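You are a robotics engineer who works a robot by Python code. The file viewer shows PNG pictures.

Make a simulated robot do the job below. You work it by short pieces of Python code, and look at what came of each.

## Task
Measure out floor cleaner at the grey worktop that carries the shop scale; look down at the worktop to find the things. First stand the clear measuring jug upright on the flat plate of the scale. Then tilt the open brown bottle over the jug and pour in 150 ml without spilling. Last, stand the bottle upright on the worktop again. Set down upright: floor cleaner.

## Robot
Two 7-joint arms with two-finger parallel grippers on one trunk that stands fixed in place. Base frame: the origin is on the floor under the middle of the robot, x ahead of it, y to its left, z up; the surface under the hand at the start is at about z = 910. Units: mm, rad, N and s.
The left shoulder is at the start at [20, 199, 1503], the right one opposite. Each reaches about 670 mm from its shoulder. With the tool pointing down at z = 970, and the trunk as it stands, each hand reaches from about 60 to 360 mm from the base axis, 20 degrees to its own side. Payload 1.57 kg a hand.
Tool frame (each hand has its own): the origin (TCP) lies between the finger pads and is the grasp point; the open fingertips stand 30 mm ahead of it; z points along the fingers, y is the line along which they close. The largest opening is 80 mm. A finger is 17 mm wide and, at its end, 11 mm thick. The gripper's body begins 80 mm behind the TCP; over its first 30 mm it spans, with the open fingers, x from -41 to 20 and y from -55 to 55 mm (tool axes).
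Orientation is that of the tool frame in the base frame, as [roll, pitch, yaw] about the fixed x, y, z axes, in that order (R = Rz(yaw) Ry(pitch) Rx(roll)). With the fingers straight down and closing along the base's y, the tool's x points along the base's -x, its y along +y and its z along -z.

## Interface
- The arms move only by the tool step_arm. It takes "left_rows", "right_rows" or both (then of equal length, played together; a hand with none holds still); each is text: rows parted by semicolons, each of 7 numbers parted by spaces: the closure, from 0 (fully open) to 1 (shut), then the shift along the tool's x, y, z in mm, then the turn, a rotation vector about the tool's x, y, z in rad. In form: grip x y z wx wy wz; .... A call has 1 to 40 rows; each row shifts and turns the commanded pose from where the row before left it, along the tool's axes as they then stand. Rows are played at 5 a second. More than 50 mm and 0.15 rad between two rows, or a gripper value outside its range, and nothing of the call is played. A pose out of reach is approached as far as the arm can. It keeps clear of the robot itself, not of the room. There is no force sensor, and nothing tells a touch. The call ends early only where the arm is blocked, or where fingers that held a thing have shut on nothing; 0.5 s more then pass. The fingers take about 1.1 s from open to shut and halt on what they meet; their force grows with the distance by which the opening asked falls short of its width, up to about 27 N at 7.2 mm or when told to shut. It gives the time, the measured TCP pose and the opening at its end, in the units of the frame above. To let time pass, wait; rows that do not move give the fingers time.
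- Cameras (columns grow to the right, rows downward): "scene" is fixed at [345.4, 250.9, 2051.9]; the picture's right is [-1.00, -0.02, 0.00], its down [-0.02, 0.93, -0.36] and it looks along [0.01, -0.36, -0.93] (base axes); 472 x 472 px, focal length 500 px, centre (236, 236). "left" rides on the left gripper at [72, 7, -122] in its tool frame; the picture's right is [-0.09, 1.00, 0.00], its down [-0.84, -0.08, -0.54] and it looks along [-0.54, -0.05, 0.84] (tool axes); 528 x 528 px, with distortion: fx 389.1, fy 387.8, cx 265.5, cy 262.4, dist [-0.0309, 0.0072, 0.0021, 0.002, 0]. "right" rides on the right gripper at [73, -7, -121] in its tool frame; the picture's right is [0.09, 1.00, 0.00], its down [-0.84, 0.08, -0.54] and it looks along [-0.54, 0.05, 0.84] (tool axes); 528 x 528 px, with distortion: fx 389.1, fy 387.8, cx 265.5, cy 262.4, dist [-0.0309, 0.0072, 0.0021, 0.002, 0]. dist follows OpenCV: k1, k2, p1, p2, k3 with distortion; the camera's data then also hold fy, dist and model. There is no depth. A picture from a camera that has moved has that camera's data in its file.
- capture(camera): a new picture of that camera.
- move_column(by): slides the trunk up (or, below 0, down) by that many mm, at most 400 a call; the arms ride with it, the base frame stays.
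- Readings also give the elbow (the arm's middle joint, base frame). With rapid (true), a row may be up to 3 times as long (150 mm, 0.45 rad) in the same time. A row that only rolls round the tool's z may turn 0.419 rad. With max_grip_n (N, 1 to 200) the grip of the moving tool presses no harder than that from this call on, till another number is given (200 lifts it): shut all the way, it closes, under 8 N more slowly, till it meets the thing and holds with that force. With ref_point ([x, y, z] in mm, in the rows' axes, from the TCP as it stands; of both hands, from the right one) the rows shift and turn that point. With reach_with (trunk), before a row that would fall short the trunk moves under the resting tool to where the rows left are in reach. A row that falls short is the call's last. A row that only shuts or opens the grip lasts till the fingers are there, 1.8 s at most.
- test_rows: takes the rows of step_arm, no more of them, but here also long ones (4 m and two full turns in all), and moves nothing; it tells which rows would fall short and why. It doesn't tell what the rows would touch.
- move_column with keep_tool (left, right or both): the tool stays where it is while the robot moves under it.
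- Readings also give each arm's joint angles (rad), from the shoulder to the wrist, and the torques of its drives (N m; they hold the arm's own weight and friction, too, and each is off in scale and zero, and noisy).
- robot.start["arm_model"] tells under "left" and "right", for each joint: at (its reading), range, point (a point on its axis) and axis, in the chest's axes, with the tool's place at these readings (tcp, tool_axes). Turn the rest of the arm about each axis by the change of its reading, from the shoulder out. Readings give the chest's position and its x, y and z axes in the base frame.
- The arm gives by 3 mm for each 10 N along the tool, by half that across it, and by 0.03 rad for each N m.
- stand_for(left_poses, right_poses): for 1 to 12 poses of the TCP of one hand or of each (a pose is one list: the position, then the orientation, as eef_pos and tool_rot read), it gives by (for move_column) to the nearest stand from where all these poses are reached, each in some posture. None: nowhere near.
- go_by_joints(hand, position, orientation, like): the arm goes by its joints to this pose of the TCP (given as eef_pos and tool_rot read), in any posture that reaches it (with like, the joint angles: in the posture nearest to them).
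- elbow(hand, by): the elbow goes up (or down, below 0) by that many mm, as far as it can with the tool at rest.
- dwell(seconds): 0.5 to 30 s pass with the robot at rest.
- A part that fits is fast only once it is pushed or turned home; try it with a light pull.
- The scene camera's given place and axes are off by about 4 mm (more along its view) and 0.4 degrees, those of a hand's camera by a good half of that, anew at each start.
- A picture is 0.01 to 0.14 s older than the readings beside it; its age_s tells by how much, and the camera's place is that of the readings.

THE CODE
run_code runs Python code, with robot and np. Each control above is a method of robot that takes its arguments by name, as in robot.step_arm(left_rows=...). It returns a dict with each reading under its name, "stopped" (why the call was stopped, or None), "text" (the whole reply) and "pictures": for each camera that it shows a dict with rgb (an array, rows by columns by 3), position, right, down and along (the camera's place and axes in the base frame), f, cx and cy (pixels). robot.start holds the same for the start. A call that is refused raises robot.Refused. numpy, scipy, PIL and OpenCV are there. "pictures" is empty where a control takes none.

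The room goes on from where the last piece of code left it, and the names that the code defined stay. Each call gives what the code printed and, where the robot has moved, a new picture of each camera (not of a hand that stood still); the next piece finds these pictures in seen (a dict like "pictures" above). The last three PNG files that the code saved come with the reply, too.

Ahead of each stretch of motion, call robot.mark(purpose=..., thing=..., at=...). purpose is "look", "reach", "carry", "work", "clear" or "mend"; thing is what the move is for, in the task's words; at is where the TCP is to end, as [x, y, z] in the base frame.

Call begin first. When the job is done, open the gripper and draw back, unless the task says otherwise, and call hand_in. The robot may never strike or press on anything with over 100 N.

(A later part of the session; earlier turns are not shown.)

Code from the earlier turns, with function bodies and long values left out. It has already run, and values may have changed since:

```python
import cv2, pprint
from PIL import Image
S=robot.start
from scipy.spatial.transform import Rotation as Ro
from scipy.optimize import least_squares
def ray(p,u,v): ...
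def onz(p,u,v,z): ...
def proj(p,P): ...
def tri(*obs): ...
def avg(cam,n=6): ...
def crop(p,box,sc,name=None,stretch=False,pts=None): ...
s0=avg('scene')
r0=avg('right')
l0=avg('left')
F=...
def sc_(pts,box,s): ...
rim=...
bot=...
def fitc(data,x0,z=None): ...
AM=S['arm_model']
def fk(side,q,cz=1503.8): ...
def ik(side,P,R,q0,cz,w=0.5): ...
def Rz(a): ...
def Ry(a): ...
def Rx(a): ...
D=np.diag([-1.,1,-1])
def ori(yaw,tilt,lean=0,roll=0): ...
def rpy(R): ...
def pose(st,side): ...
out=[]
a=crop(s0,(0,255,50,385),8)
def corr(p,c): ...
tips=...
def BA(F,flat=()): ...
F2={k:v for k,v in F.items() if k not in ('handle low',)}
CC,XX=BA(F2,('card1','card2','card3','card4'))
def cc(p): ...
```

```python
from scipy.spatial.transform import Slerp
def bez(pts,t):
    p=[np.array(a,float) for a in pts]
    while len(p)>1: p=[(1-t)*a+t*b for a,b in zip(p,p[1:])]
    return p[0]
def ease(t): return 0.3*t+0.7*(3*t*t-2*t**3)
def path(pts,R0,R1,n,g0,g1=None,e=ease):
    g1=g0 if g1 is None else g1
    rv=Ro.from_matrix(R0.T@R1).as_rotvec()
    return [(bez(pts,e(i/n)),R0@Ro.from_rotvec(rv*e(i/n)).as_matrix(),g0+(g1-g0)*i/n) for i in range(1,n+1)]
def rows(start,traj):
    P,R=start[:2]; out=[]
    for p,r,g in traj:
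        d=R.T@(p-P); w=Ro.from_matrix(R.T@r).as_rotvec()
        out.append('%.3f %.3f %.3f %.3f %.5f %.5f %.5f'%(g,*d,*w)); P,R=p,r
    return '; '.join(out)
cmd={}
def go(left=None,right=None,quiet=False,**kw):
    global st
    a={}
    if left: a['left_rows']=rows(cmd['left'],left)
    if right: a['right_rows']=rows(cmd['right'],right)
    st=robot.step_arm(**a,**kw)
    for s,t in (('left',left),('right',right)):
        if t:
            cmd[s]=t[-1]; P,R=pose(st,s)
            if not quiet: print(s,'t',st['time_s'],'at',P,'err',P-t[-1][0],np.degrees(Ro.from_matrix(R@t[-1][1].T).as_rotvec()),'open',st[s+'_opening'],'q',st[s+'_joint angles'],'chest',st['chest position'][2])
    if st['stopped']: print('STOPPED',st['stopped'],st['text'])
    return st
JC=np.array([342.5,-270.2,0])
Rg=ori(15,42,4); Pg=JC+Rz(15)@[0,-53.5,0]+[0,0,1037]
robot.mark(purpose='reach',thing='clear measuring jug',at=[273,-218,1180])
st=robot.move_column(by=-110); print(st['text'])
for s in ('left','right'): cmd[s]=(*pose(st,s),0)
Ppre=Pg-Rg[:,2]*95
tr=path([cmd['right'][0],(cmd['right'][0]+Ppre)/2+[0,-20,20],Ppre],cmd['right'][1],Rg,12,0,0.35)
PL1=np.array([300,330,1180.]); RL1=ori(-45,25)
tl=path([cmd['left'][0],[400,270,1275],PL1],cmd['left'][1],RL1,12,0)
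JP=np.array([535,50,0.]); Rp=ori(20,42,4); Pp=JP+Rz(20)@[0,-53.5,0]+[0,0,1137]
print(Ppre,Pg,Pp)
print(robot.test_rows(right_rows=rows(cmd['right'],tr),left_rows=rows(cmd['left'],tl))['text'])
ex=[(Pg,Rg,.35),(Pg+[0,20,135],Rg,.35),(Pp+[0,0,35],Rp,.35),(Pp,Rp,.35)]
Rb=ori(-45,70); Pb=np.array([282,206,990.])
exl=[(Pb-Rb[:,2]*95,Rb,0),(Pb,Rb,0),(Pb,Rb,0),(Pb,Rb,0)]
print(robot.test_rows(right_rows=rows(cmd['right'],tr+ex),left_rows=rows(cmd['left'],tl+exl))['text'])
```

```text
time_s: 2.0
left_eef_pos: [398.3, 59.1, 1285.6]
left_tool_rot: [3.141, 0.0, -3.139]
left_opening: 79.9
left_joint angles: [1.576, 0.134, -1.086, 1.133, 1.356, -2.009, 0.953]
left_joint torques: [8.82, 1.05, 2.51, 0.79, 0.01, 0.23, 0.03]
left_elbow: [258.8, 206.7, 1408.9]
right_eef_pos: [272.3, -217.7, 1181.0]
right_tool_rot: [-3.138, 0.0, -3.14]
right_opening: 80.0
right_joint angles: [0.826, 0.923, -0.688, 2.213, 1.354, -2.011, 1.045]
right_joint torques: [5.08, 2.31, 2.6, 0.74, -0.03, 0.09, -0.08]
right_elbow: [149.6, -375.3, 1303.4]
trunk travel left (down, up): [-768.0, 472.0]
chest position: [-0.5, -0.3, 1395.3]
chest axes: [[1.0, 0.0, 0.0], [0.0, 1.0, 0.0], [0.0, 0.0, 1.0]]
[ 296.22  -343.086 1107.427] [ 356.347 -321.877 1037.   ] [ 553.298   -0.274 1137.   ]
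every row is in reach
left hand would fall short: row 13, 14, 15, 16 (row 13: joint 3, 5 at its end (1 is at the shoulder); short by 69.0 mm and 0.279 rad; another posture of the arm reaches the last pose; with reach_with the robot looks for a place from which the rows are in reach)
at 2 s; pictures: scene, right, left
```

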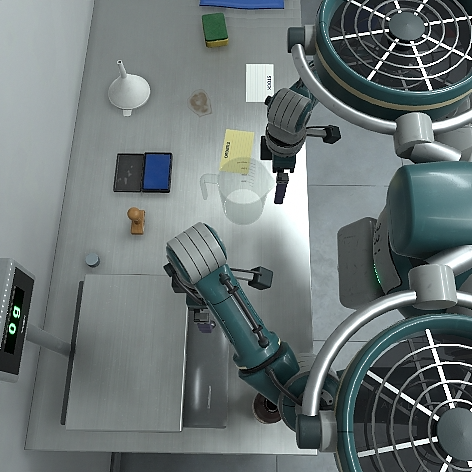

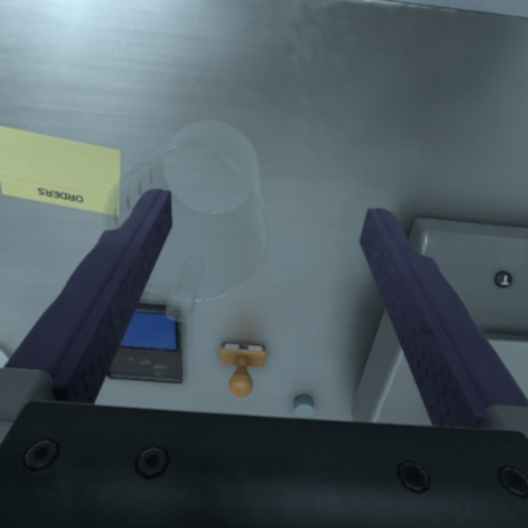

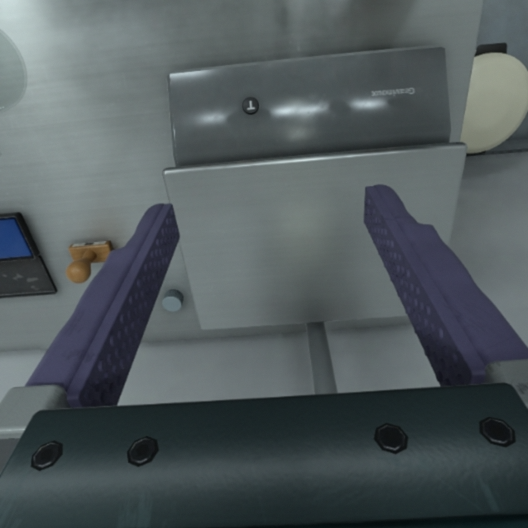

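```python
def snap(cam,n=4):
    p=avg(cam,n); p['name']=cam; return p
s1=snap('scene');r1=snap('right');l1=snap('left')
CZ=1395.
def sols(side,P,R,cz,n=40):
    rg=np.array(AM[side]['range']); rs=np.random.RandomState(0); out=[]
    for i in range(n):
        q,e=ik(side,P,R,rs.uniform(rg[:,0],rg[:,1]),cz,0.05)
        if e<0.5: out.append(q)
    return out
def show(name,P,R,cz=CZ):
    o=sols('left',np.array(P,float),R,cz,24); print(name)
    for sg in (-1,1):
        b=sorted([q for q in o if q[5]*sg>0 and q[2]<0.3],key=lambda q:q[2])
        for q in (b[0],b[len(b)//2],b[-1]) if b else []: print('   ',np.round(q,2),np.round(fk('left',q,cz)[2][3]))
for yaw,tilt in ((-45,70),(-20,62)):
    R=ori(yaw,tilt); show(f'pre {yaw} {tilt}',Pb-R[:,2]*80,R); show('grasp',Pb,R)
for fy in (-30,0):
    R=Rz(fy)@ori(0,65); show(f'upright {fy}',JP+Rz(fy)@[0,125,1190],R)
    R=Rz(fy)@Rx(90)@ori(0,65); show(f'pour {fy}',JP+Rz(fy)@[0,125,1200],R)
```

```text
pre -45 70
    [ 0.94  1.15 -2.57  1.51 -1.94 -1.16  2.96] [  97.  411. 1311.]
    [-0.37  1.2  -0.77  1.5  -2.71 -0.78 -2.9 ] [  -0.  415. 1292.]
    [-0.49  1.15 -0.58  1.51 -2.86 -0.76 -2.8 ] [ -13.  411. 1286.]
    [-0.1   1.27 -1.15  1.5   0.64  0.84  0.1 ] [  21.  420. 1300.]
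    [-0.28  1.23 -0.91  1.5   0.52  0.8   0.18] [   8.  418. 1295.]
    [-0.67  0.83 -0.04  1.5  -0.46  0.79  0.86] [ -61.  374. 1251.]
grasp
    [ 0.96  0.88 -2.57  1.41 -1.69 -1.11  2.92] [ 141.  374. 1282.]
    [ 0.11  1.04 -1.21  1.41 -2.55 -0.65 -3.  ] [  45.  394. 1256.]
    [-0.37  0.33  0.22  1.41  1.85 -0.99 -1.87] [ -37.  282. 1176.]
    [ 0.01  1.02 -1.06  1.41  0.46  0.62  0.22] [  35.  391. 1251.]
    [-0.08  0.99 -0.9   1.41  0.3   0.59  0.33] [  24.  387. 1245.]
    [-0.08  0.99 -0.9   1.41  0.3   0.59  0.33] [  24.  387. 1245.]
pre -20 62
    [ 0.47  1.28 -2.02  2.04 -1.35 -1.05  2.3 ] [  51.  421. 1308.]
    [ 0.03  1.3  -1.51  2.04 -1.41 -0.91  2.27] [  24.  423. 1306.]
    [-0.95  0.34  0.18  2.04  1.75 -0.31 -1.52] [-147.  284. 1244.]
    [-0.97  0.73 -0.08  2.04  1.01  0.14 -0.58] [-114.  357. 1272.]
    [-0.97  0.71 -0.06  2.04  0.92  0.13 -0.5 ] [-116.  354. 1271.]
    [-0.98  0.57  0.03  2.04 -0.6   0.1   0.95] [-132.  329. 1261.]
grasp
    [ 0.25  1.08 -1.54  1.8  -1.25 -0.77  2.23] [  55.  397. 1263.]
    [-0.57  0.59 -0.24  1.81 -0.68 -0.02  1.06] [ -68.  328. 1212.]
    [-0.6   0.47 -0.12  1.81  1.38 -0.12 -1.09] [ -80.  304. 1203.]
upright -30
    [ 1.68  0.4  -2.57  0.96 -1.74 -0.32 -2.36] [ 247.  279. 1398.]
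    [ 1.52  0.54 -2.08  0.96 -2.72 -0.14 -1.78] [ 236.  302. 1370.]
    [ 0.85 -0.    0.3   0.96  0.62 -0.99 -0.94] [ 217.  206. 1257.]
    [ 1.45  0.56 -1.93  0.96 -0.15  0.13  1.82] [ 233.  306. 1361.]
    [ 1.41  0.57 -1.83  0.96 -0.49  0.15  2.1 ] [ 231.  308. 1354.]
    [ 1.41  0.57 -1.83  0.96 -0.49  0.15  2.1 ] [ 231.  308. 1354.]
pour -30
    [ 1.24  0.46 -1.88  1.12 -0.68 -0.81  0.78] [ 231.  283. 1315.]
    [ 0.55  0.02 -0.13  1.12 -0.19 -0.1  -1.3 ] [ 167.  200. 1205.]
    [ 0.55 -0.09  0.05  1.12  0.65 -0.13 -2.32] [ 166.  179. 1205.]
    [ 0.62  0.22 -0.51  1.12  2.16  0.25  3.  ] [ 176.  239. 1216.]
    [ 0.56  0.05 -0.19  1.12  2.67  0.11  2.18] [ 168.  206. 1205.]
    [ 0.56  0.05 -0.19  1.12  2.67  0.11  2.18] [ 168.  206. 1205.]
upright 0
    [ 1.42  0.71 -1.84  1.68  0.13 -0.93  1.7 ] [ 214.  336. 1359.]
    [ 0.45  0.12 -0.21  1.68 -0.05 -0.99  0.27] [ 146.  222. 1191.]
    [ 0.45 -0.35  0.25  1.68 -0.13 -0.94 -0.34] [ 143.  124. 1202.]
pour 0
    [ 1.32  0.28 -2.05  1.32 -0.12 -1.58  0.58] [ 246.  242. 1324.]
    [ 0.58  0.16 -0.78  1.32 -1.03 -1.13 -0.09] [ 166.  218. 1204.]
    [ 0.37 -0.33 -0.05  1.32 -1.63 -0.58 -0.27] [ 125.  121. 1193.]
    [ 1.57  0.05 -2.57  1.32 -2.81  1.54 -2.19] [ 260.  196. 1374.]
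    [ 0.52  0.1  -0.66  1.32  2.02  1.05  3.  ] [ 157.  206. 1197.]
    [ 0.42 -0.07 -0.4   1.32  1.82  0.86  2.92] [ 140.  172. 1188.]
at 2 s; pictures: none, as the robot has not moved
```

```python
from scipy.interpolate import CubicSpline, PchipInterpolator
def spl(W,n,g0,g1=None,e=ease,pchip=False):
    W=np.array(W,float); g1=g0 if g1 is None else g1
    d=np.diff(W,axis=0); s=np.r_[0,np.cumsum(np.sqrt((d[:,:3]**2).sum(1)+(d[:,3:]**2).sum(1)*9))]; s/=s[-1]
    c=PchipInterpolator(s,W) if pchip else CubicSpline(s,W,bc_type='natural')
    return [(c(e(i/n))[:3],ori(*c(e(i/n))[3:]),g0+(g1-g0)*i/n) for i in range(1,n+1)]
print('bottle',[onz(cc(s0),272.75,403.9,z) for z in (1080,1120)])
BC=onz(cc(s0),272.75,403.9,1100)*[1,1,0]
hand=np.array([[x,y,z] for x in (-9,9) for y in (-55,-40,40,55) for z in np.arange(-80,31,10)]+[[x,y,z] for x in (-41,20) for y in (-55,0,55) for z in (-80,-110)]+[[95,7,-110],[60,7,-100]],float)
def clear(tr): 
    return np.round([min(np.linalg.norm((p+hand@R.T)[:,:2]-BC[:2],axis=1))-33 for p,R,g in tr])
def simq(side,tr,q,cz):
    out=[]
    for p,R,g in tr:
        q,e=ik(side,p,R,q,cz); out.append(np.r_[q,e,np.linalg.norm(p-210*R[:,2]-[20,199 if side=='left' else -199,cz]),fk(side,q,cz)[2][3]])
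    return np.array(out)
Rb=ori(-20,62); Pb=BC+[0,0,990]; Pbp=Pb-Rb[:,2]*105
for W in ([[*cmd['left'][0],0,0],[375,215,1225,10,15],[300,318,1125,8,32],[205,305,1062,-8,50],[*Pbp,-20,62]],
          [[*cmd['left'][0],0,0],[375,215,1225,-3,15],[300,318,1125,-8,32],[205,305,1062,-15,50],[*Pbp,-20,62]]):
    tl=spl(W,20,0)
    print(clear(tl)); print(simq('left',tl,np.array(st['left_joint angles']),CZ)[1::2])
    fy=-15
    exl=[(Pb,Rb,0),(Pb+[15,0,70],Rb,0),(Pb+[110,0,170],Rb,0),(JP+Rz(fy)@[0,125,1190],Rz(fy)@Rx(40)@ori(0,62),0),(JP+Rz(fy)@[0,125,1200],Rz(fy)@Rx(100)@ori(0,62),0)]
    print(robot.test_rows(left_rows=rows(cmd['left'],tl+exl))['text'])
```

```text
bottle [array([ 282.872,  205.856, 1080.   ]), array([ 285.47 ,  207.703, 1120.   ])]
[ 90.  76.  60.  43.  26.   2. -24.  -9.  -9. -15.   8.  25.  33.  33.  36.  38.  39.  38.  39.  41.]
[[   1.52     0.265   -1.073    1.319    1.349   -2.003    1.015    0.     395.769  257.229  239.406 1395.351]
 [   1.44     0.458   -1.05     1.557    1.326   -1.978    1.077    0.     364.477  244.374  284.396 1378.708]
 [   1.33     0.702   -1.023    1.804    1.274   -1.904    1.103    0.001  326.593  214.666  336.292 1361.134]
 [   1.161    0.997   -1.007    2.041    1.18    -1.722    1.094    0.001  285.583  161.658  387.863 1348.689]
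 [   0.934    1.343   -1.068    2.252    0.999   -1.356    1.111    0.001  245.672   88.817  426.803 1359.747]
 [   0.714    1.657   -1.316    2.406    0.506   -0.881    1.328    0.002  214.836   28.031  439.428 1395.755]
 [   0.626    1.754   -1.763    2.399   -0.506   -0.688    1.92     0.004  216.257    5.229  438.822 1406.781]
 [   0.503    1.618   -1.97     2.267   -1.154   -0.874    2.278    0.001  242.698   17.132  439.012 1378.921]
 [   0.44     1.451   -2.018    2.158   -1.348   -1.016    2.316    0.     263.894   31.877  433.581 1342.996]
 [   0.417    1.348   -2.025    2.088   -1.423   -1.07     2.316    0.     276.959   40.116  427.    1320.929]]
every row is in reach
[ 90.  77.  62.  38.  11. -11. -16.   2. -20.  -2.  16.  25.  27.  33.  40.  43.  43.  39.  39.  41.]
[[   1.52     0.266   -1.075    1.321    1.352   -2.001    0.976    0.     395.606  257.186  239.658 1395.46 ]
 [   1.441    0.465   -1.051    1.562    1.336   -1.967    0.972    0.     363.85   243.786  285.939 1378.8  ]
 [   1.326    0.721   -1.016    1.807    1.3     -1.873    0.913    0.001  326.195  211.888  340.178 1361.262]
 [   1.149    1.034   -0.983    2.023    1.244   -1.651    0.807    0.001  288.781  154.584  393.408 1350.589]
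 [   0.923    1.4     -1.038    2.194    1.147   -1.215    0.725    0.001  256.949   78.256  430.796 1367.631]
 [   0.751    1.715   -1.311    2.311    0.773   -0.649    0.866    0.002  233.913   18.522  439.289 1406.39 ]
 [   1.194    1.872   -2.163    2.317   -0.229   -0.348    1.453    0.007  232.843  -32.139  433.803 1399.83 ]
 [   1.22     1.754   -2.566    2.224   -1.282   -0.605    2.293    0.007  251.137  -15.452  436.712 1384.437]
 [   0.955    1.418   -2.566    2.145   -1.36    -1.052    2.366    0.001  266.401   48.372  433.205 1347.89 ]
 [   0.84     1.249   -2.532    2.088   -1.355   -1.227    2.348    0.     276.959   72.519  421.11  1318.926]]
every row is in reach
at 2 s; pictures: scene
```

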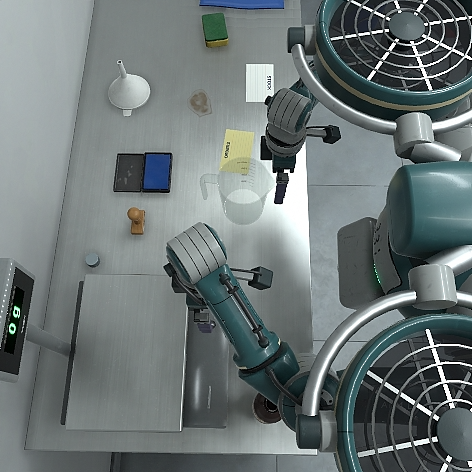

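```python
def clear(tr,top=1160): 
    o=[]
    for p,R,g in tr:
        X=p+hand@R.T; o.append(np.maximum(np.linalg.norm(X[:,:2]-BC[:2],axis=1)-33,X[:,2]-top).min())
    return np.round(o)
tl=spl([[*cmd['left'][0],0,0],[378,218,1225,8,15],[303,322,1125,5,32],[205,308,1062,-9,50],[*Pbp,-20,62]],20,0)
tr=path([cmd['right'][0],(cmd['right'][0]+Ppre)/2+[0,-20,20],Ppre],cmd['right'][1],Rg,20,0,0.35)
c=clear(tl); print(c)
t=robot.test_rows(right_rows=rows(cmd['right'],tr),left_rows=rows(cmd['left'],tl))['text']; print(t)
if c.min()>15 and t.startswith('every'):
    robot.mark(purpose='reach',thing='clear measuring jug',at=Ppre.tolist())
    go(left=tl,right=tr)
    s2=snap('scene');r2=snap('right');l2=snap('left')
    def circ(c,r,z,n=60): 
        a=np.linspace(0,2*np.pi,n,endpoint=False); return np.c_[c[0]+r*np.cos(a),c[1]+r*np.sin(a),np.full(n,z)]
    crop(r2,(0,0,528,420),2,'a.png',True,proj(cc(r2),np.vstack([circ(JC,58.5,1051),circ(JC,48.5,910),Pg])))
    crop(l2,(0,0,528,420),2,'b.png',True,proj(cc(l2),np.vstack([circ(BC,33,910),circ(BC,33,1030),circ(BC,14,1100),Pb])))
```

```text
[100.  90.  81.  74.  64.  61.  62.  51.  38.  25.  18.  30.  36.  36.  39.  40.  40.  38.  39.  41.]
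every row is in reach
left t 6.6 at [ 197.2  236.8 1039.6] err [ 0.148 -1.688  0.305] [-0.248 -0.087 -0.014] open 79.9 q [0.763, 1.279, -2.433, 2.094, -1.375, -1.189, 2.337] chest 1394.8
right t 6.6 at [ 297.2 -343.  1105.7] err [ 0.98   0.086 -1.727] [ 0.349 -0.056 -0.016] open 51.7 q [0.623, 1.775, -1.4, 2.11, 0.593, -0.131, 0.887] chest 1394.8
at 7 s; pictures: scene, right, left, a.png, b.png
```

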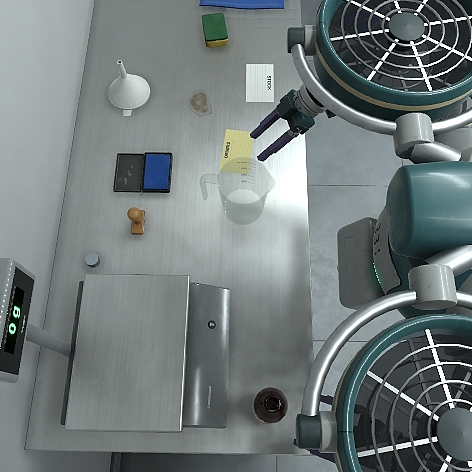

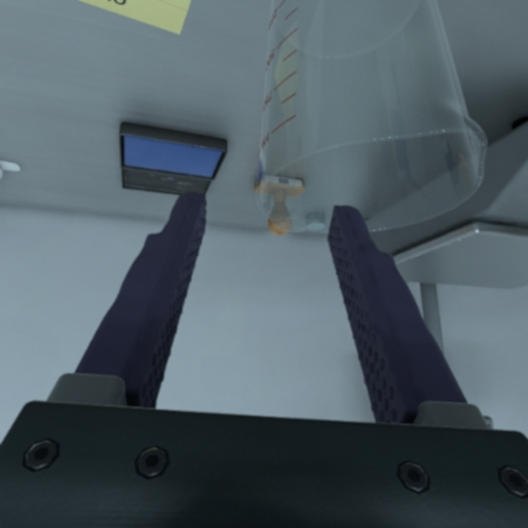

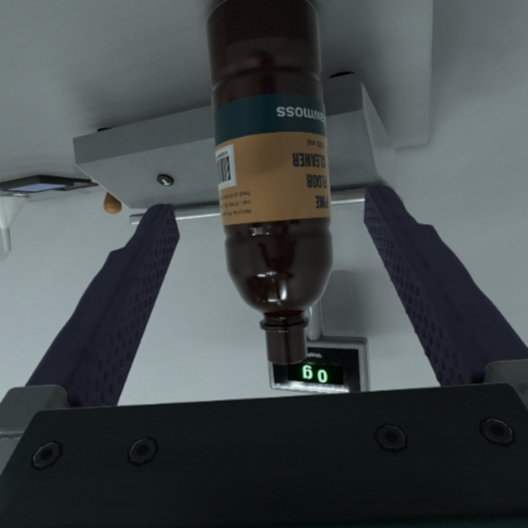

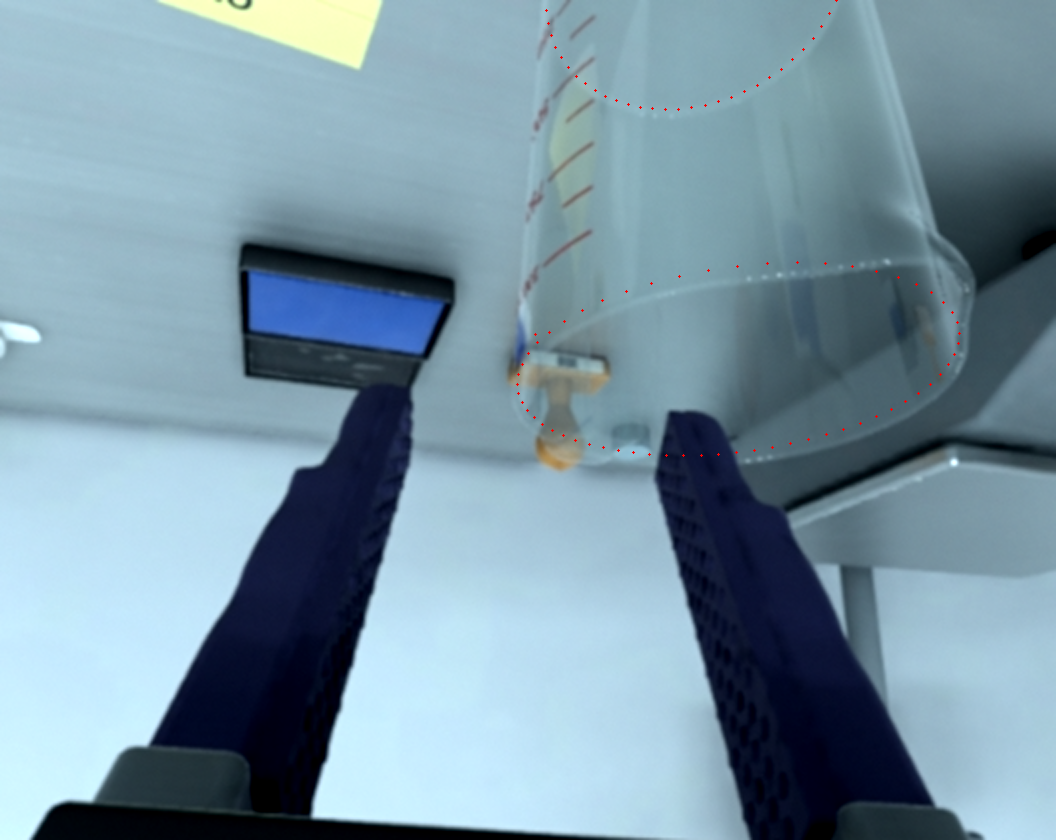

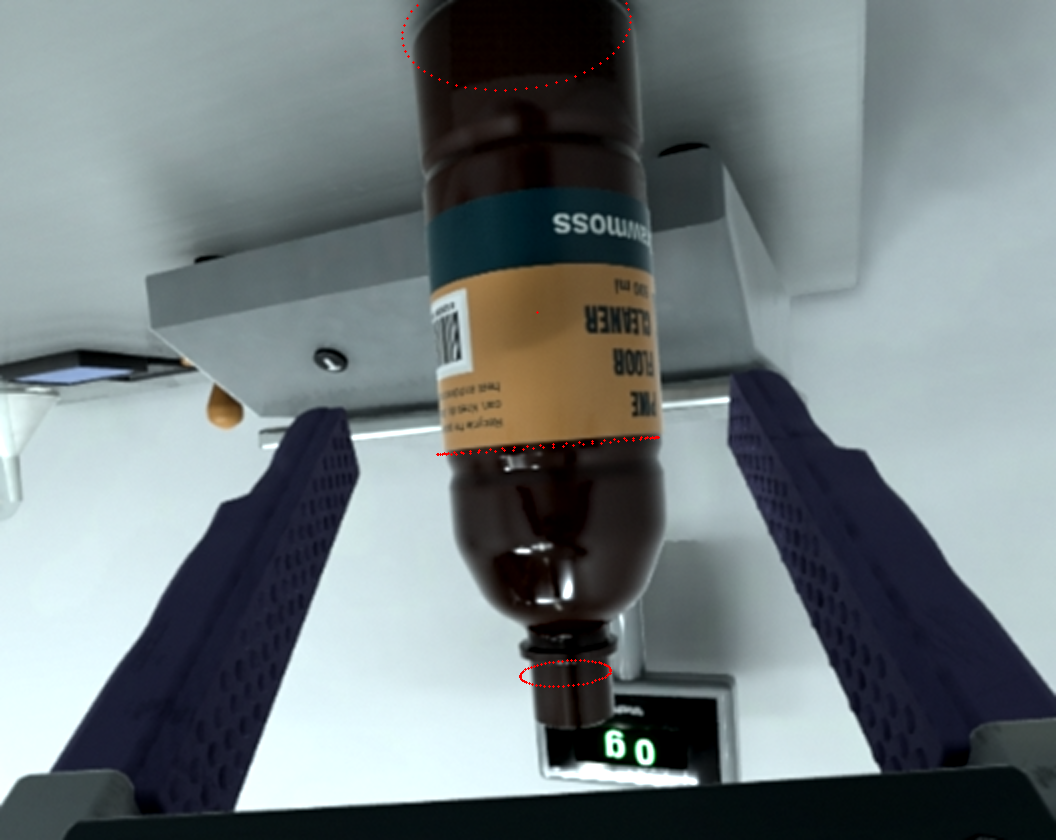

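```python
rim2=rim+[(r2,sc_([(513,392),(530,358),(590,320),(660,296),(770,276),(966,345),(945,392),(880,430),(760,460)],(0,0),2))]
print(fitc([(cc(p),v) for p,v in rim2],[340,-230,55,1030]))
a=crop(l2,(190,0,380,400),3,None,(0,70)); b=crop(l2,(190,0,380,400),3,None,(0,170))
Image.fromarray(np.rot90(np.hstack([a,b]),2)).save('a.png')
a=crop(l2,(260,330,380,400),8); b=crop(l2,(210,120,330,230),8,None,(0,150))
Image.fromarray(np.rot90(np.vstack([a,b]),2)).save('b.png')
print('plate near right',tri((cc(r2),954/2,462/2),(cc(l0),367/2,286/2),(cc(s2),188,275.5)))
print('display',tri((cc(l2),630/2,748/2),(cc(s2),14.3,320)))
Pg=JC+Rz(15)@[0,-54,0]+[0,0,1038]
Pp=JP+Rz(20)@[0,-54,0]+[0,0,1138]
t1=path([cmd['right'][0],Pg],Rg,Rg,6,.35)
t2=path([Pg,Pg+[0,0,130],Pg+[20,40,170],Pp+[-20,-30,50],Pp+[0,0,20]],Rg,Rp,18,1)
print(simq('right',t1+t2,np.array(st['right_joint angles']),CZ)[1::2])
print(robot.test_rows(right_rows=rows(cmd['right'],t1+t2))['text'])
```

```text
(array([ 342.108, -269.149,   58.821, 1054.503]), array([-0.3,  0.3, -1. , -0. ,  0.2, -1.6, -0.8, -0.6,  0.1,  0.5,  0.5, -0.7, -0.9, -0.3, -0.6, -1.1, -1. , -2.6, -2. , -2.1,  1.7,  0.5,  0.4,  1.5,  1. ,
        1. ,  2. ,  1.8,  0.4, -0.3,  0.4, -0.3,  1.3,  1.7,  0.9]))
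plate near right (array([ 458.256,  -56.01 , 1011.989]), [array([-0.1, -0. ]), array([-1.1,  1.1]), array([0.6, 0.8])])
display (array([ 692.533,  101.168, 1290.282]), [array([-0.5,  0.1]), array([-0.3,  0.6])])
[[   0.637    1.66    -1.406    2.028    0.561   -0.167    0.9      0.001  287.914   26.192 -439.44  1393.987]
 [   0.645    1.485   -1.407    1.876    0.553   -0.194    0.884    0.     314.432   51.294 -434.983 1360.586]
 [   0.665    1.374   -1.426    1.763    0.571   -0.194    0.851    0.     333.093   67.557 -428.416 1340.602]
 [   0.77     1.449   -1.465    1.86     0.755   -0.246    0.702    0.002  317.248   60.322 -433.137 1357.506]
 [   0.861    1.522   -1.425    1.977    0.966   -0.362    0.54     0.001  296.962   50.99  -436.545 1373.487]
 [   0.952    1.51    -1.347    2.067    1.045   -0.54     0.531    0.     280.793   55.934 -436.111 1376.603]
 [   1.05     1.341   -1.284    2.085    1.008   -0.765    0.64     0.001  277.516   92.182 -426.089 1362.233]
 [   1.145    1.025   -1.276    1.966    0.926   -0.961    0.751    0.     299.061  155.656 -390.401 1341.86 ]
 [   1.215    0.672   -1.307    1.688    0.865   -1.03     0.782    0.     345.005  212.559 -328.072 1330.699]
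 [   1.254    0.373   -1.333    1.335    0.855   -0.983    0.727    0.001  393.836  242.413 -262.438 1328.71 ]
 [   1.27     0.177   -1.341    1.044    0.88    -0.906    0.637    0.001  424.988  250.94  -216.017 1329.634]
 [   1.27     0.098   -1.34     0.91     0.9     -0.861    0.581    0.     436.291  251.549 -197.049 1329.576]]
every row is in reach
at 7 s; pictures: scene, a.png, b.png
```

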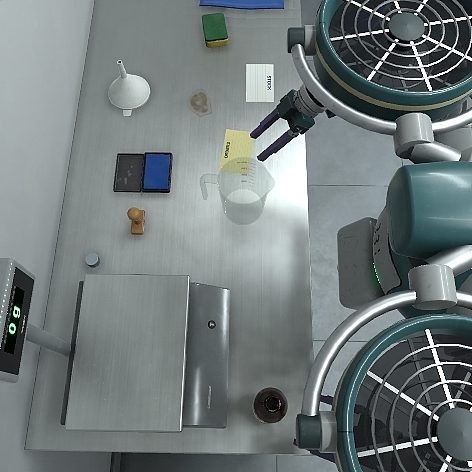

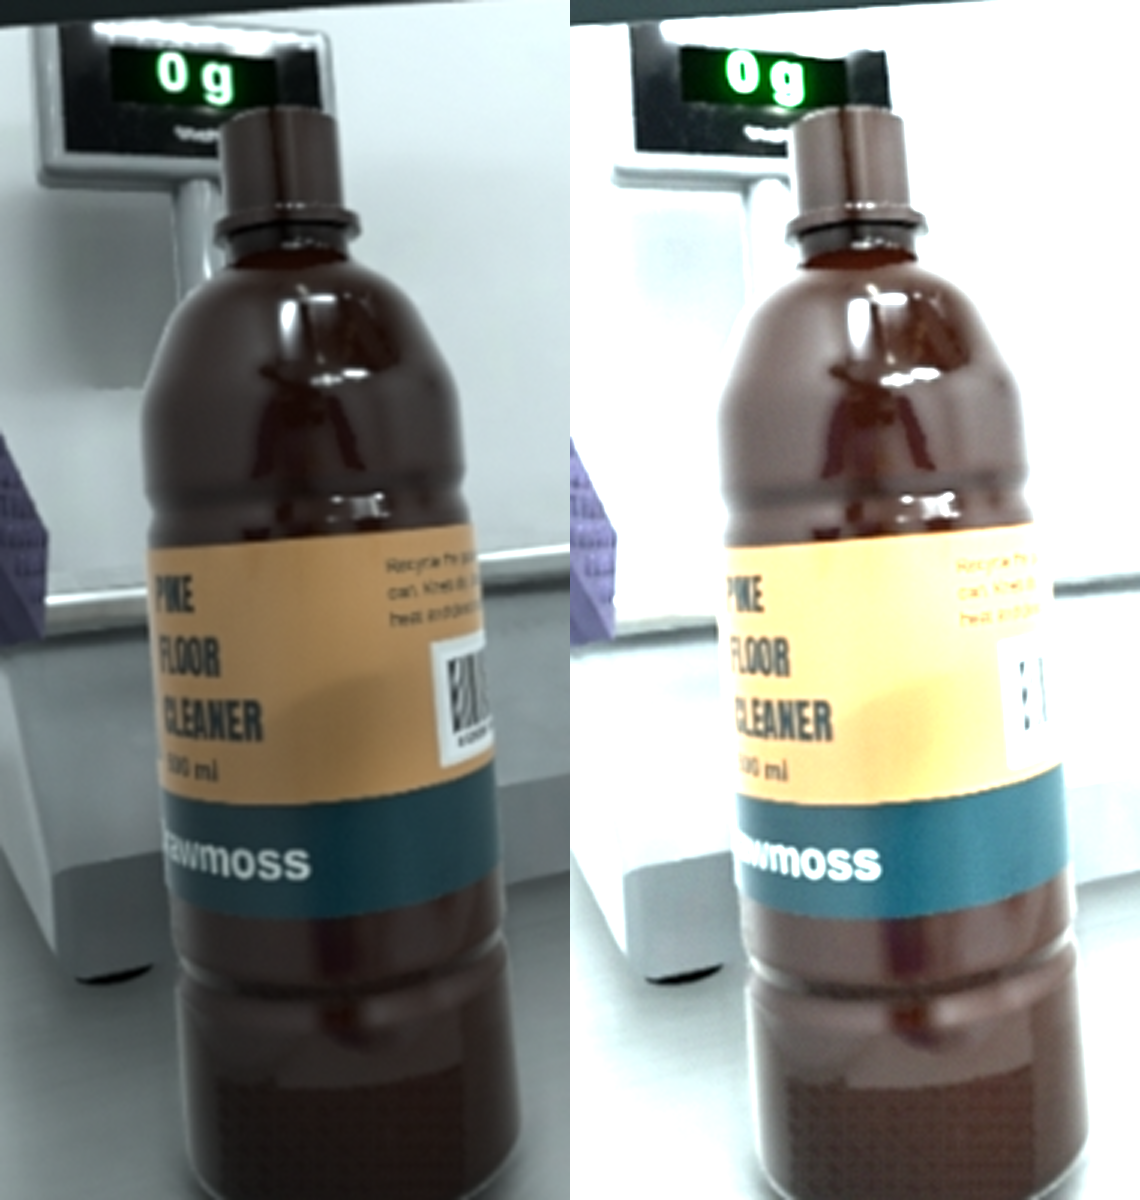

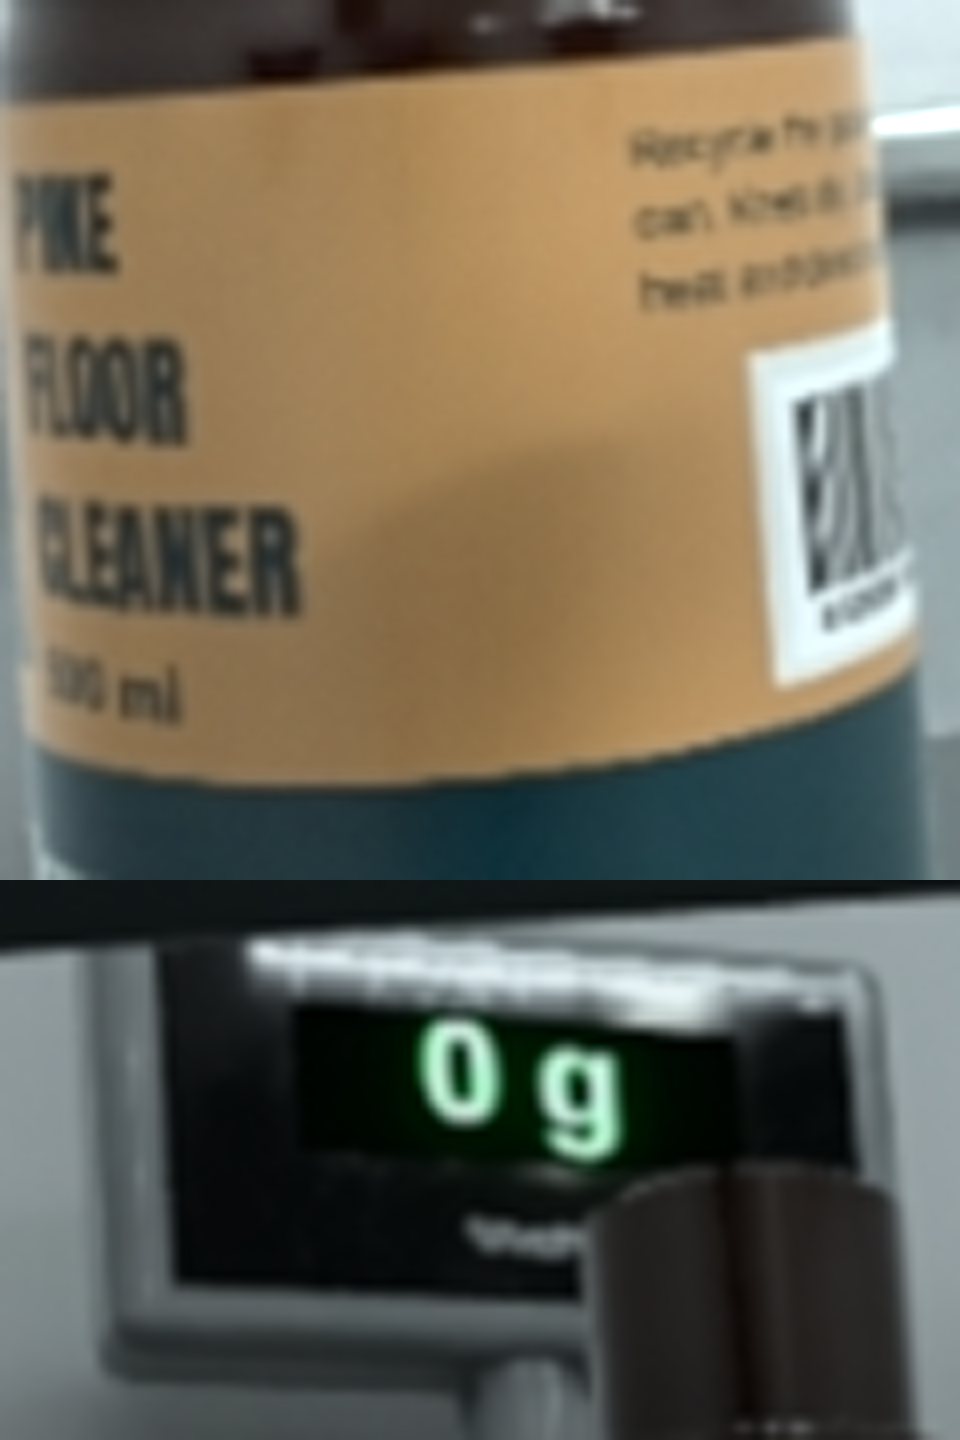

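```python
JC=np.array([342.3,-269.8,0]); Pg=JC+Rz(15)@[0,-54.5,0]+[0,0,1039]
robot.mark(purpose='reach',thing='clear measuring jug',at=Pg.tolist())
t1=path([cmd['right'][0],Pg],Rg,Rg,7,.35,.55)
go(right=t1+[(Pg,Rg,.7),(Pg,Rg,1),(Pg,Rg,1)])
r3=snap('right')
crop(r3,(0,0,528,420),2,'a.png',True,proj(cc(r3),np.vstack([circ(JC,58.8,1054),circ(JC,48.5,910)])))
```

```text
right t 9.7 at [ 357.4 -321.7 1040.5] err [0.994 0.743 1.5  ] [-0.05  -0.019  0.097] open 9.7 q [0.663, 1.374, -1.414, 1.768, 0.599, -0.202, 0.824] chest 1394.8
at 10 s; pictures: scene, right, a.png
```

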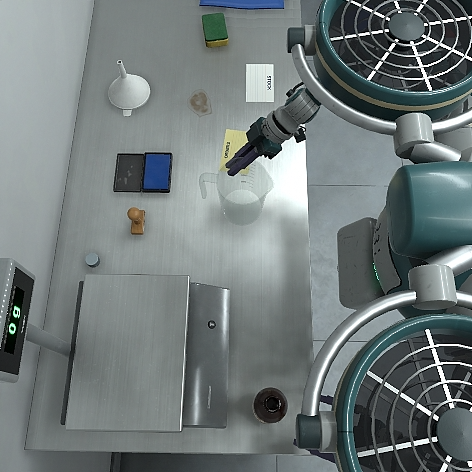

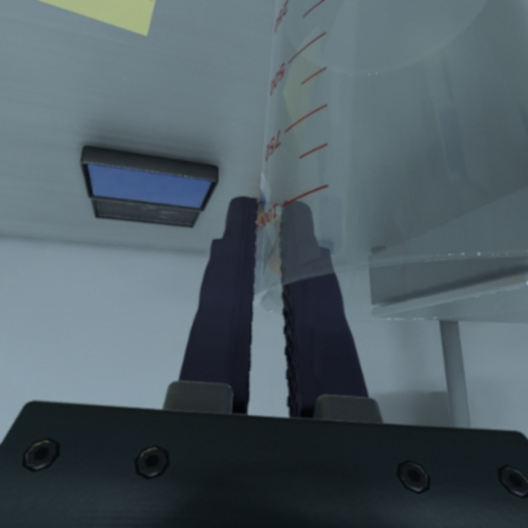

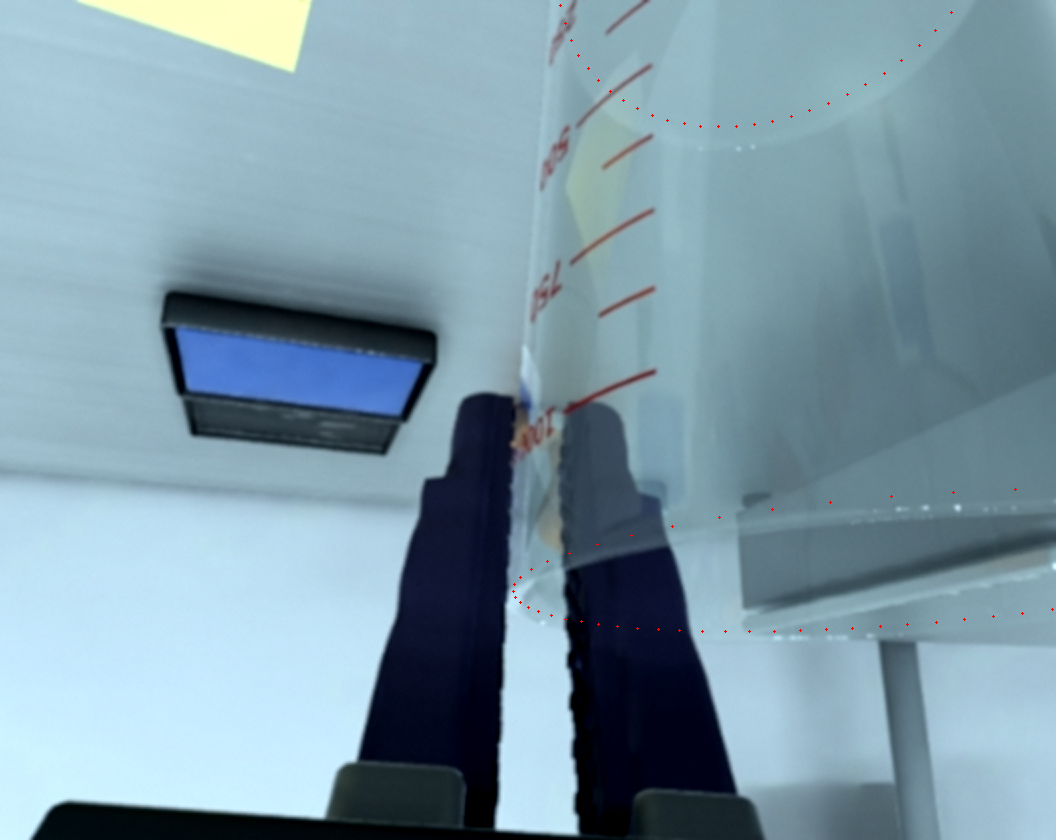

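```python
Pp=JP+Rz(20)@[0,-54.5,0]+[0,0,1140.5]
robot.mark(purpose='carry',thing='clear measuring jug',at=Pp.tolist())
t2=path([Pg,Pg+[0,0,130],Pg+[20,40,170],Pp+[-20,-30,50],Pp+[0,0,22]],Rg,Rp,20,1)
go(right=t2)
s4=snap('scene');r4=snap('right');l4=snap('left')
P,R=pose(st,'right'); dz=P[2]-1040.5
M=np.vstack([circ(JP,58.8,1054+dz),circ(JP,48.5,910+dz)])
crop(r4,(0,0,528,420),2,'a.png',True,proj(cc(r4),M))
crop(l4,(170,180,330,380),6,'b.png',True,proj(cc(l4),M))
crop(s4,(70,260,190,370),8,'c.png',True,proj(cc(s4),M))
```

```text
right t 14.6 at [ 554.8   -0.9 1164.2] err [1.16  0.313 1.7  ] [ 0.205 -0.128 -0.185] open 9.5 q [1.269, 0.098, -1.3, 0.918, 0.885, -0.887, 0.567] chest 1393.6
at 15 s; pictures: scene, right, a.png, b.png, c.png
```

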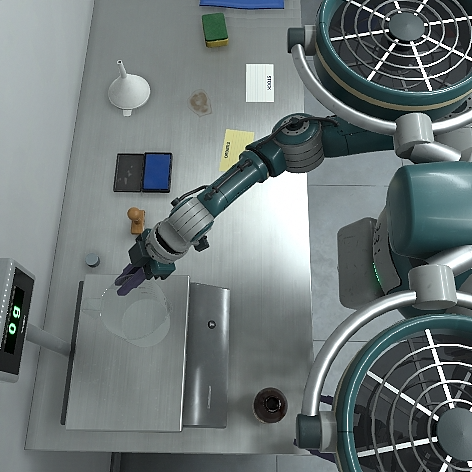

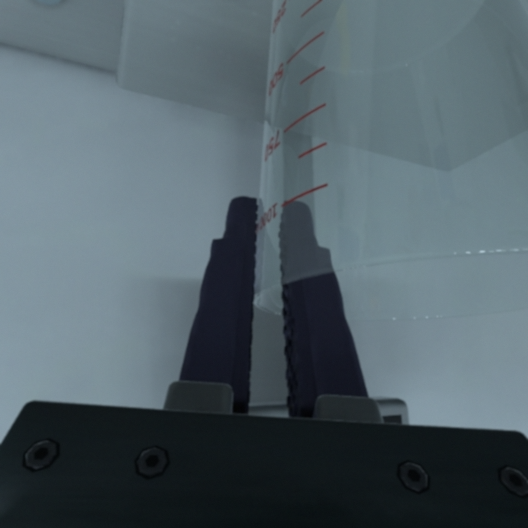

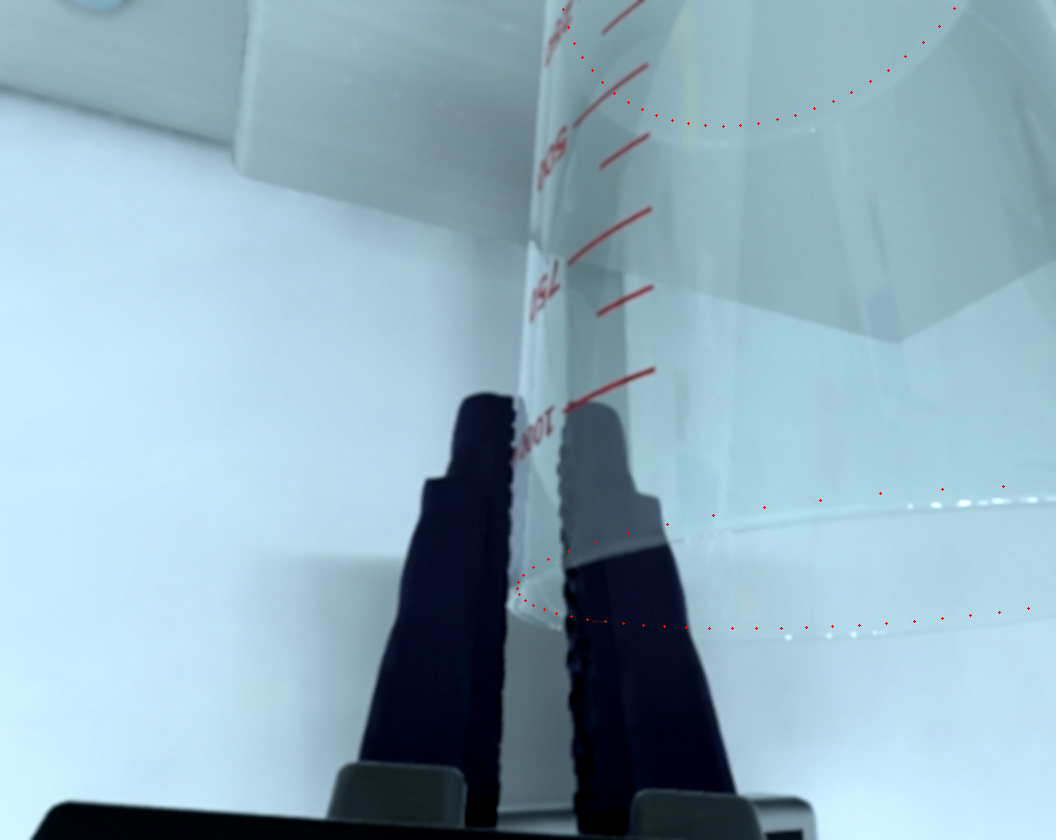

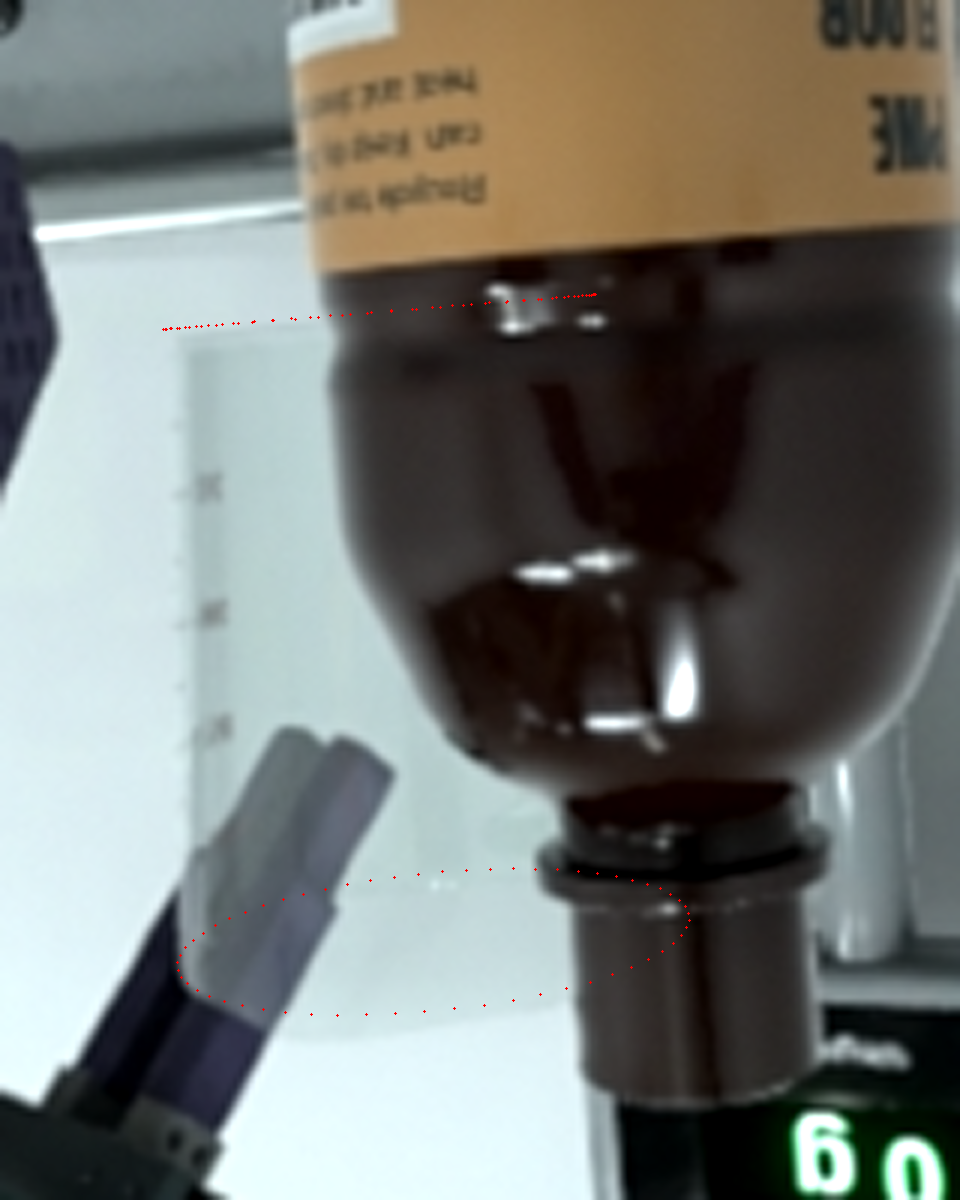

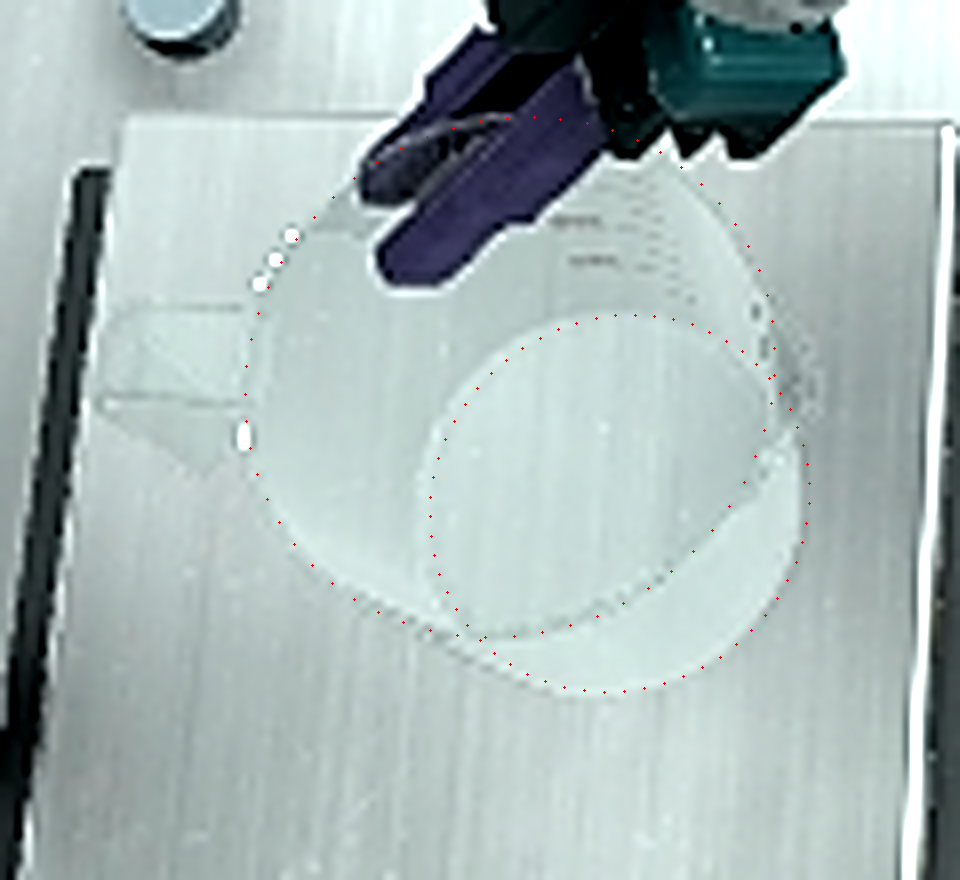

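```python
def disp(p,sc=8): return np.rot90(crop(p,(0,282,30,360),sc),-1)
Pp=JP+Rz(20)@[0,-54.5,0]+[0,0,1139.5]
robot.mark(purpose='carry',thing='clear measuring jug',at=Pp.tolist())
go(right=path([cmd['right'][0],Pp],Rp,Rp,6,1,e=lambda t:1-(1-t)**2))
s5=snap('scene',2);l5=snap('left',3)
Image.fromarray(disp(s5)).save('a.png')
crop(l5,(170,180,380,400),4,'b.png',True)
```

```text
right t 15.9 at [ 553.8   -0.3 1143.6] err [0.16  0.913 4.1  ] [ 0.394 -0.014  0.007] open 9.5 q [1.229, 0.077, -1.304, 0.864, 0.869, -0.833, 0.55] chest 1393.8
at 16 s; pictures: scene, right, a.png, b.png
```

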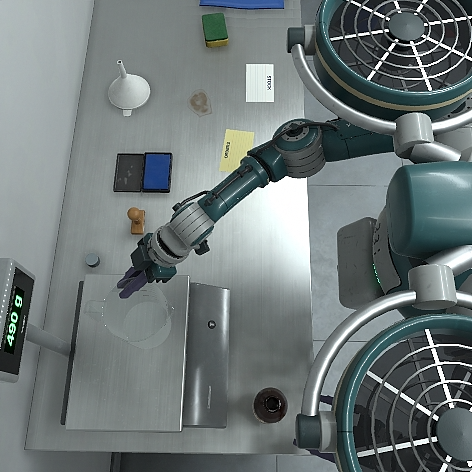

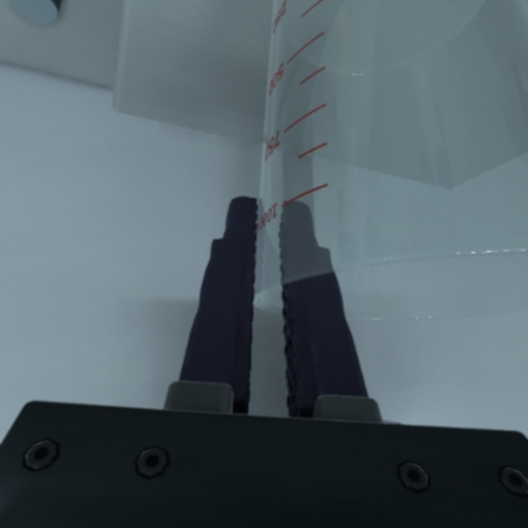

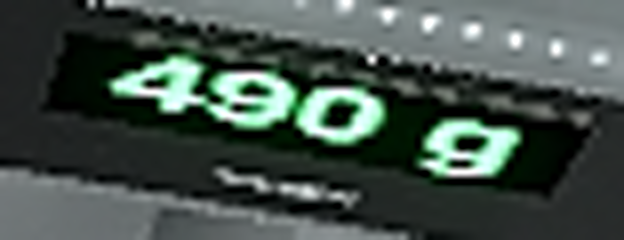

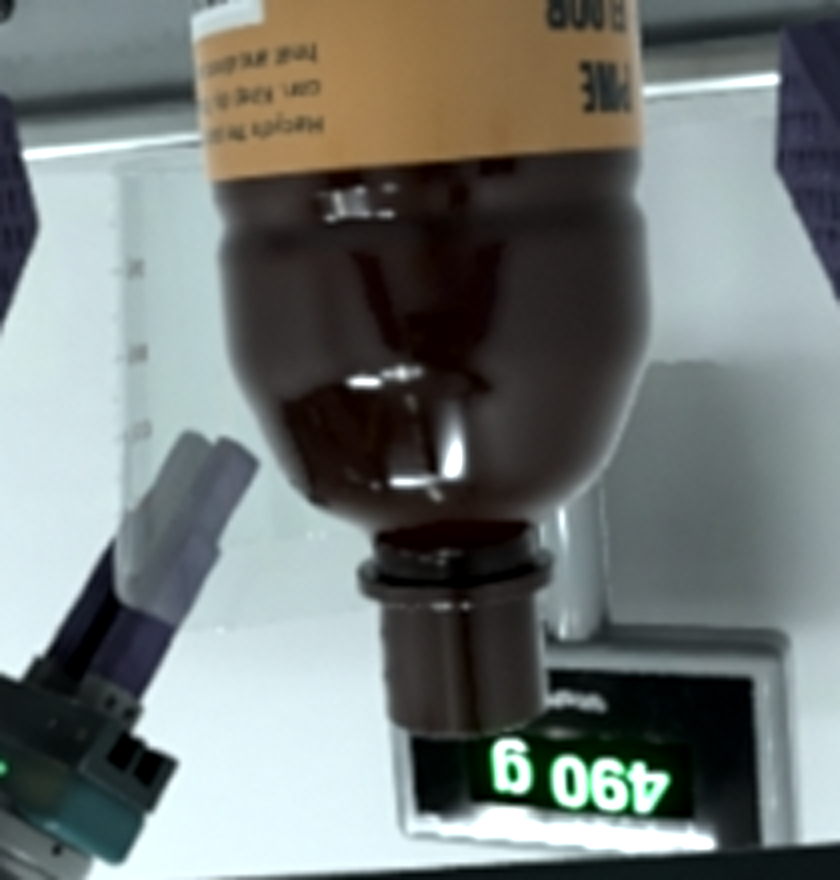

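```python
PV=np.array([460,-105,1175.])
W=[[*Pp,20,42,4],[*(Pp-Rp[:,2]*35),20,42,4],[*(Pp-Rp[:,2]*72+[0,-2,2]),22,43,4],[480,-65,1196,37,50,2],[*PV,52,56,0]]
t3=spl(W,14,.5,pchip=True)
t3=[(p,R,.5 if i<7 else max(0,.5-(i-6)*.1)) for i,(p,R,g) in enumerate(t3)]
t3=[(Pp,Rp,.5)]+t3
print(np.array([p for p,R,g in t3]))
t=robot.test_rows(right_rows=rows(cmd['right'],t3))['text']; print(t)
if t.startswith('every'):
    robot.mark(purpose='clear',thing='clear measuring jug',at=PV.tolist())
    go(right=t3)
    s6=snap('scene');r6=snap('right');l6=snap('left')
    M=np.vstack([circ(JP,58.8,1157),circ(JP,48.5,1013)])
    Image.fromarray(np.rot90(crop(r6,(120,0,440,420),3,None,True,proj(cc(r6),M)),2)).save('a.png')
    Image.fromarray(disp(s6)).save('b.png')
    crop(s6,(70,260,190,370),8,'c.png',True,proj(cc(s6),M))
```

```text
[[ 553.64    -1.213 1139.5  ]
 [ 549.363   -3.026 1144.557]
 [ 542.703   -5.972 1152.553]
 [ 534.207   -9.969 1163.001]
 [ 524.227  -14.733 1177.544]
 [ 513.494  -20.442 1192.797]
 [ 503.704  -28.887 1195.256]
 [ 494.582  -40.795 1195.7  ]
 [ 486.341  -54.074 1195.939]
 [ 479.215  -66.346 1195.966]
 [ 473.143  -77.169 1193.427]
 [ 468.141  -86.813 1188.428]
 [ 464.29   -94.91  1182.868]
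 [ 461.589 -101.094 1178.115]
 [ 460.    -105.    1175.   ]]
every row is in reach
right t 20.0 at [ 459.6 -104.1 1176. ] err [-0.4  0.9  1. ] [ 0.239 -0.124 -0.324] open 80.2 q [1.091, 0.897, -1.304, 1.658, 1.55, -0.524, -0.339] chest 1393.2
at 20 s; pictures: scene, right, a.png, b.png, c.png
```

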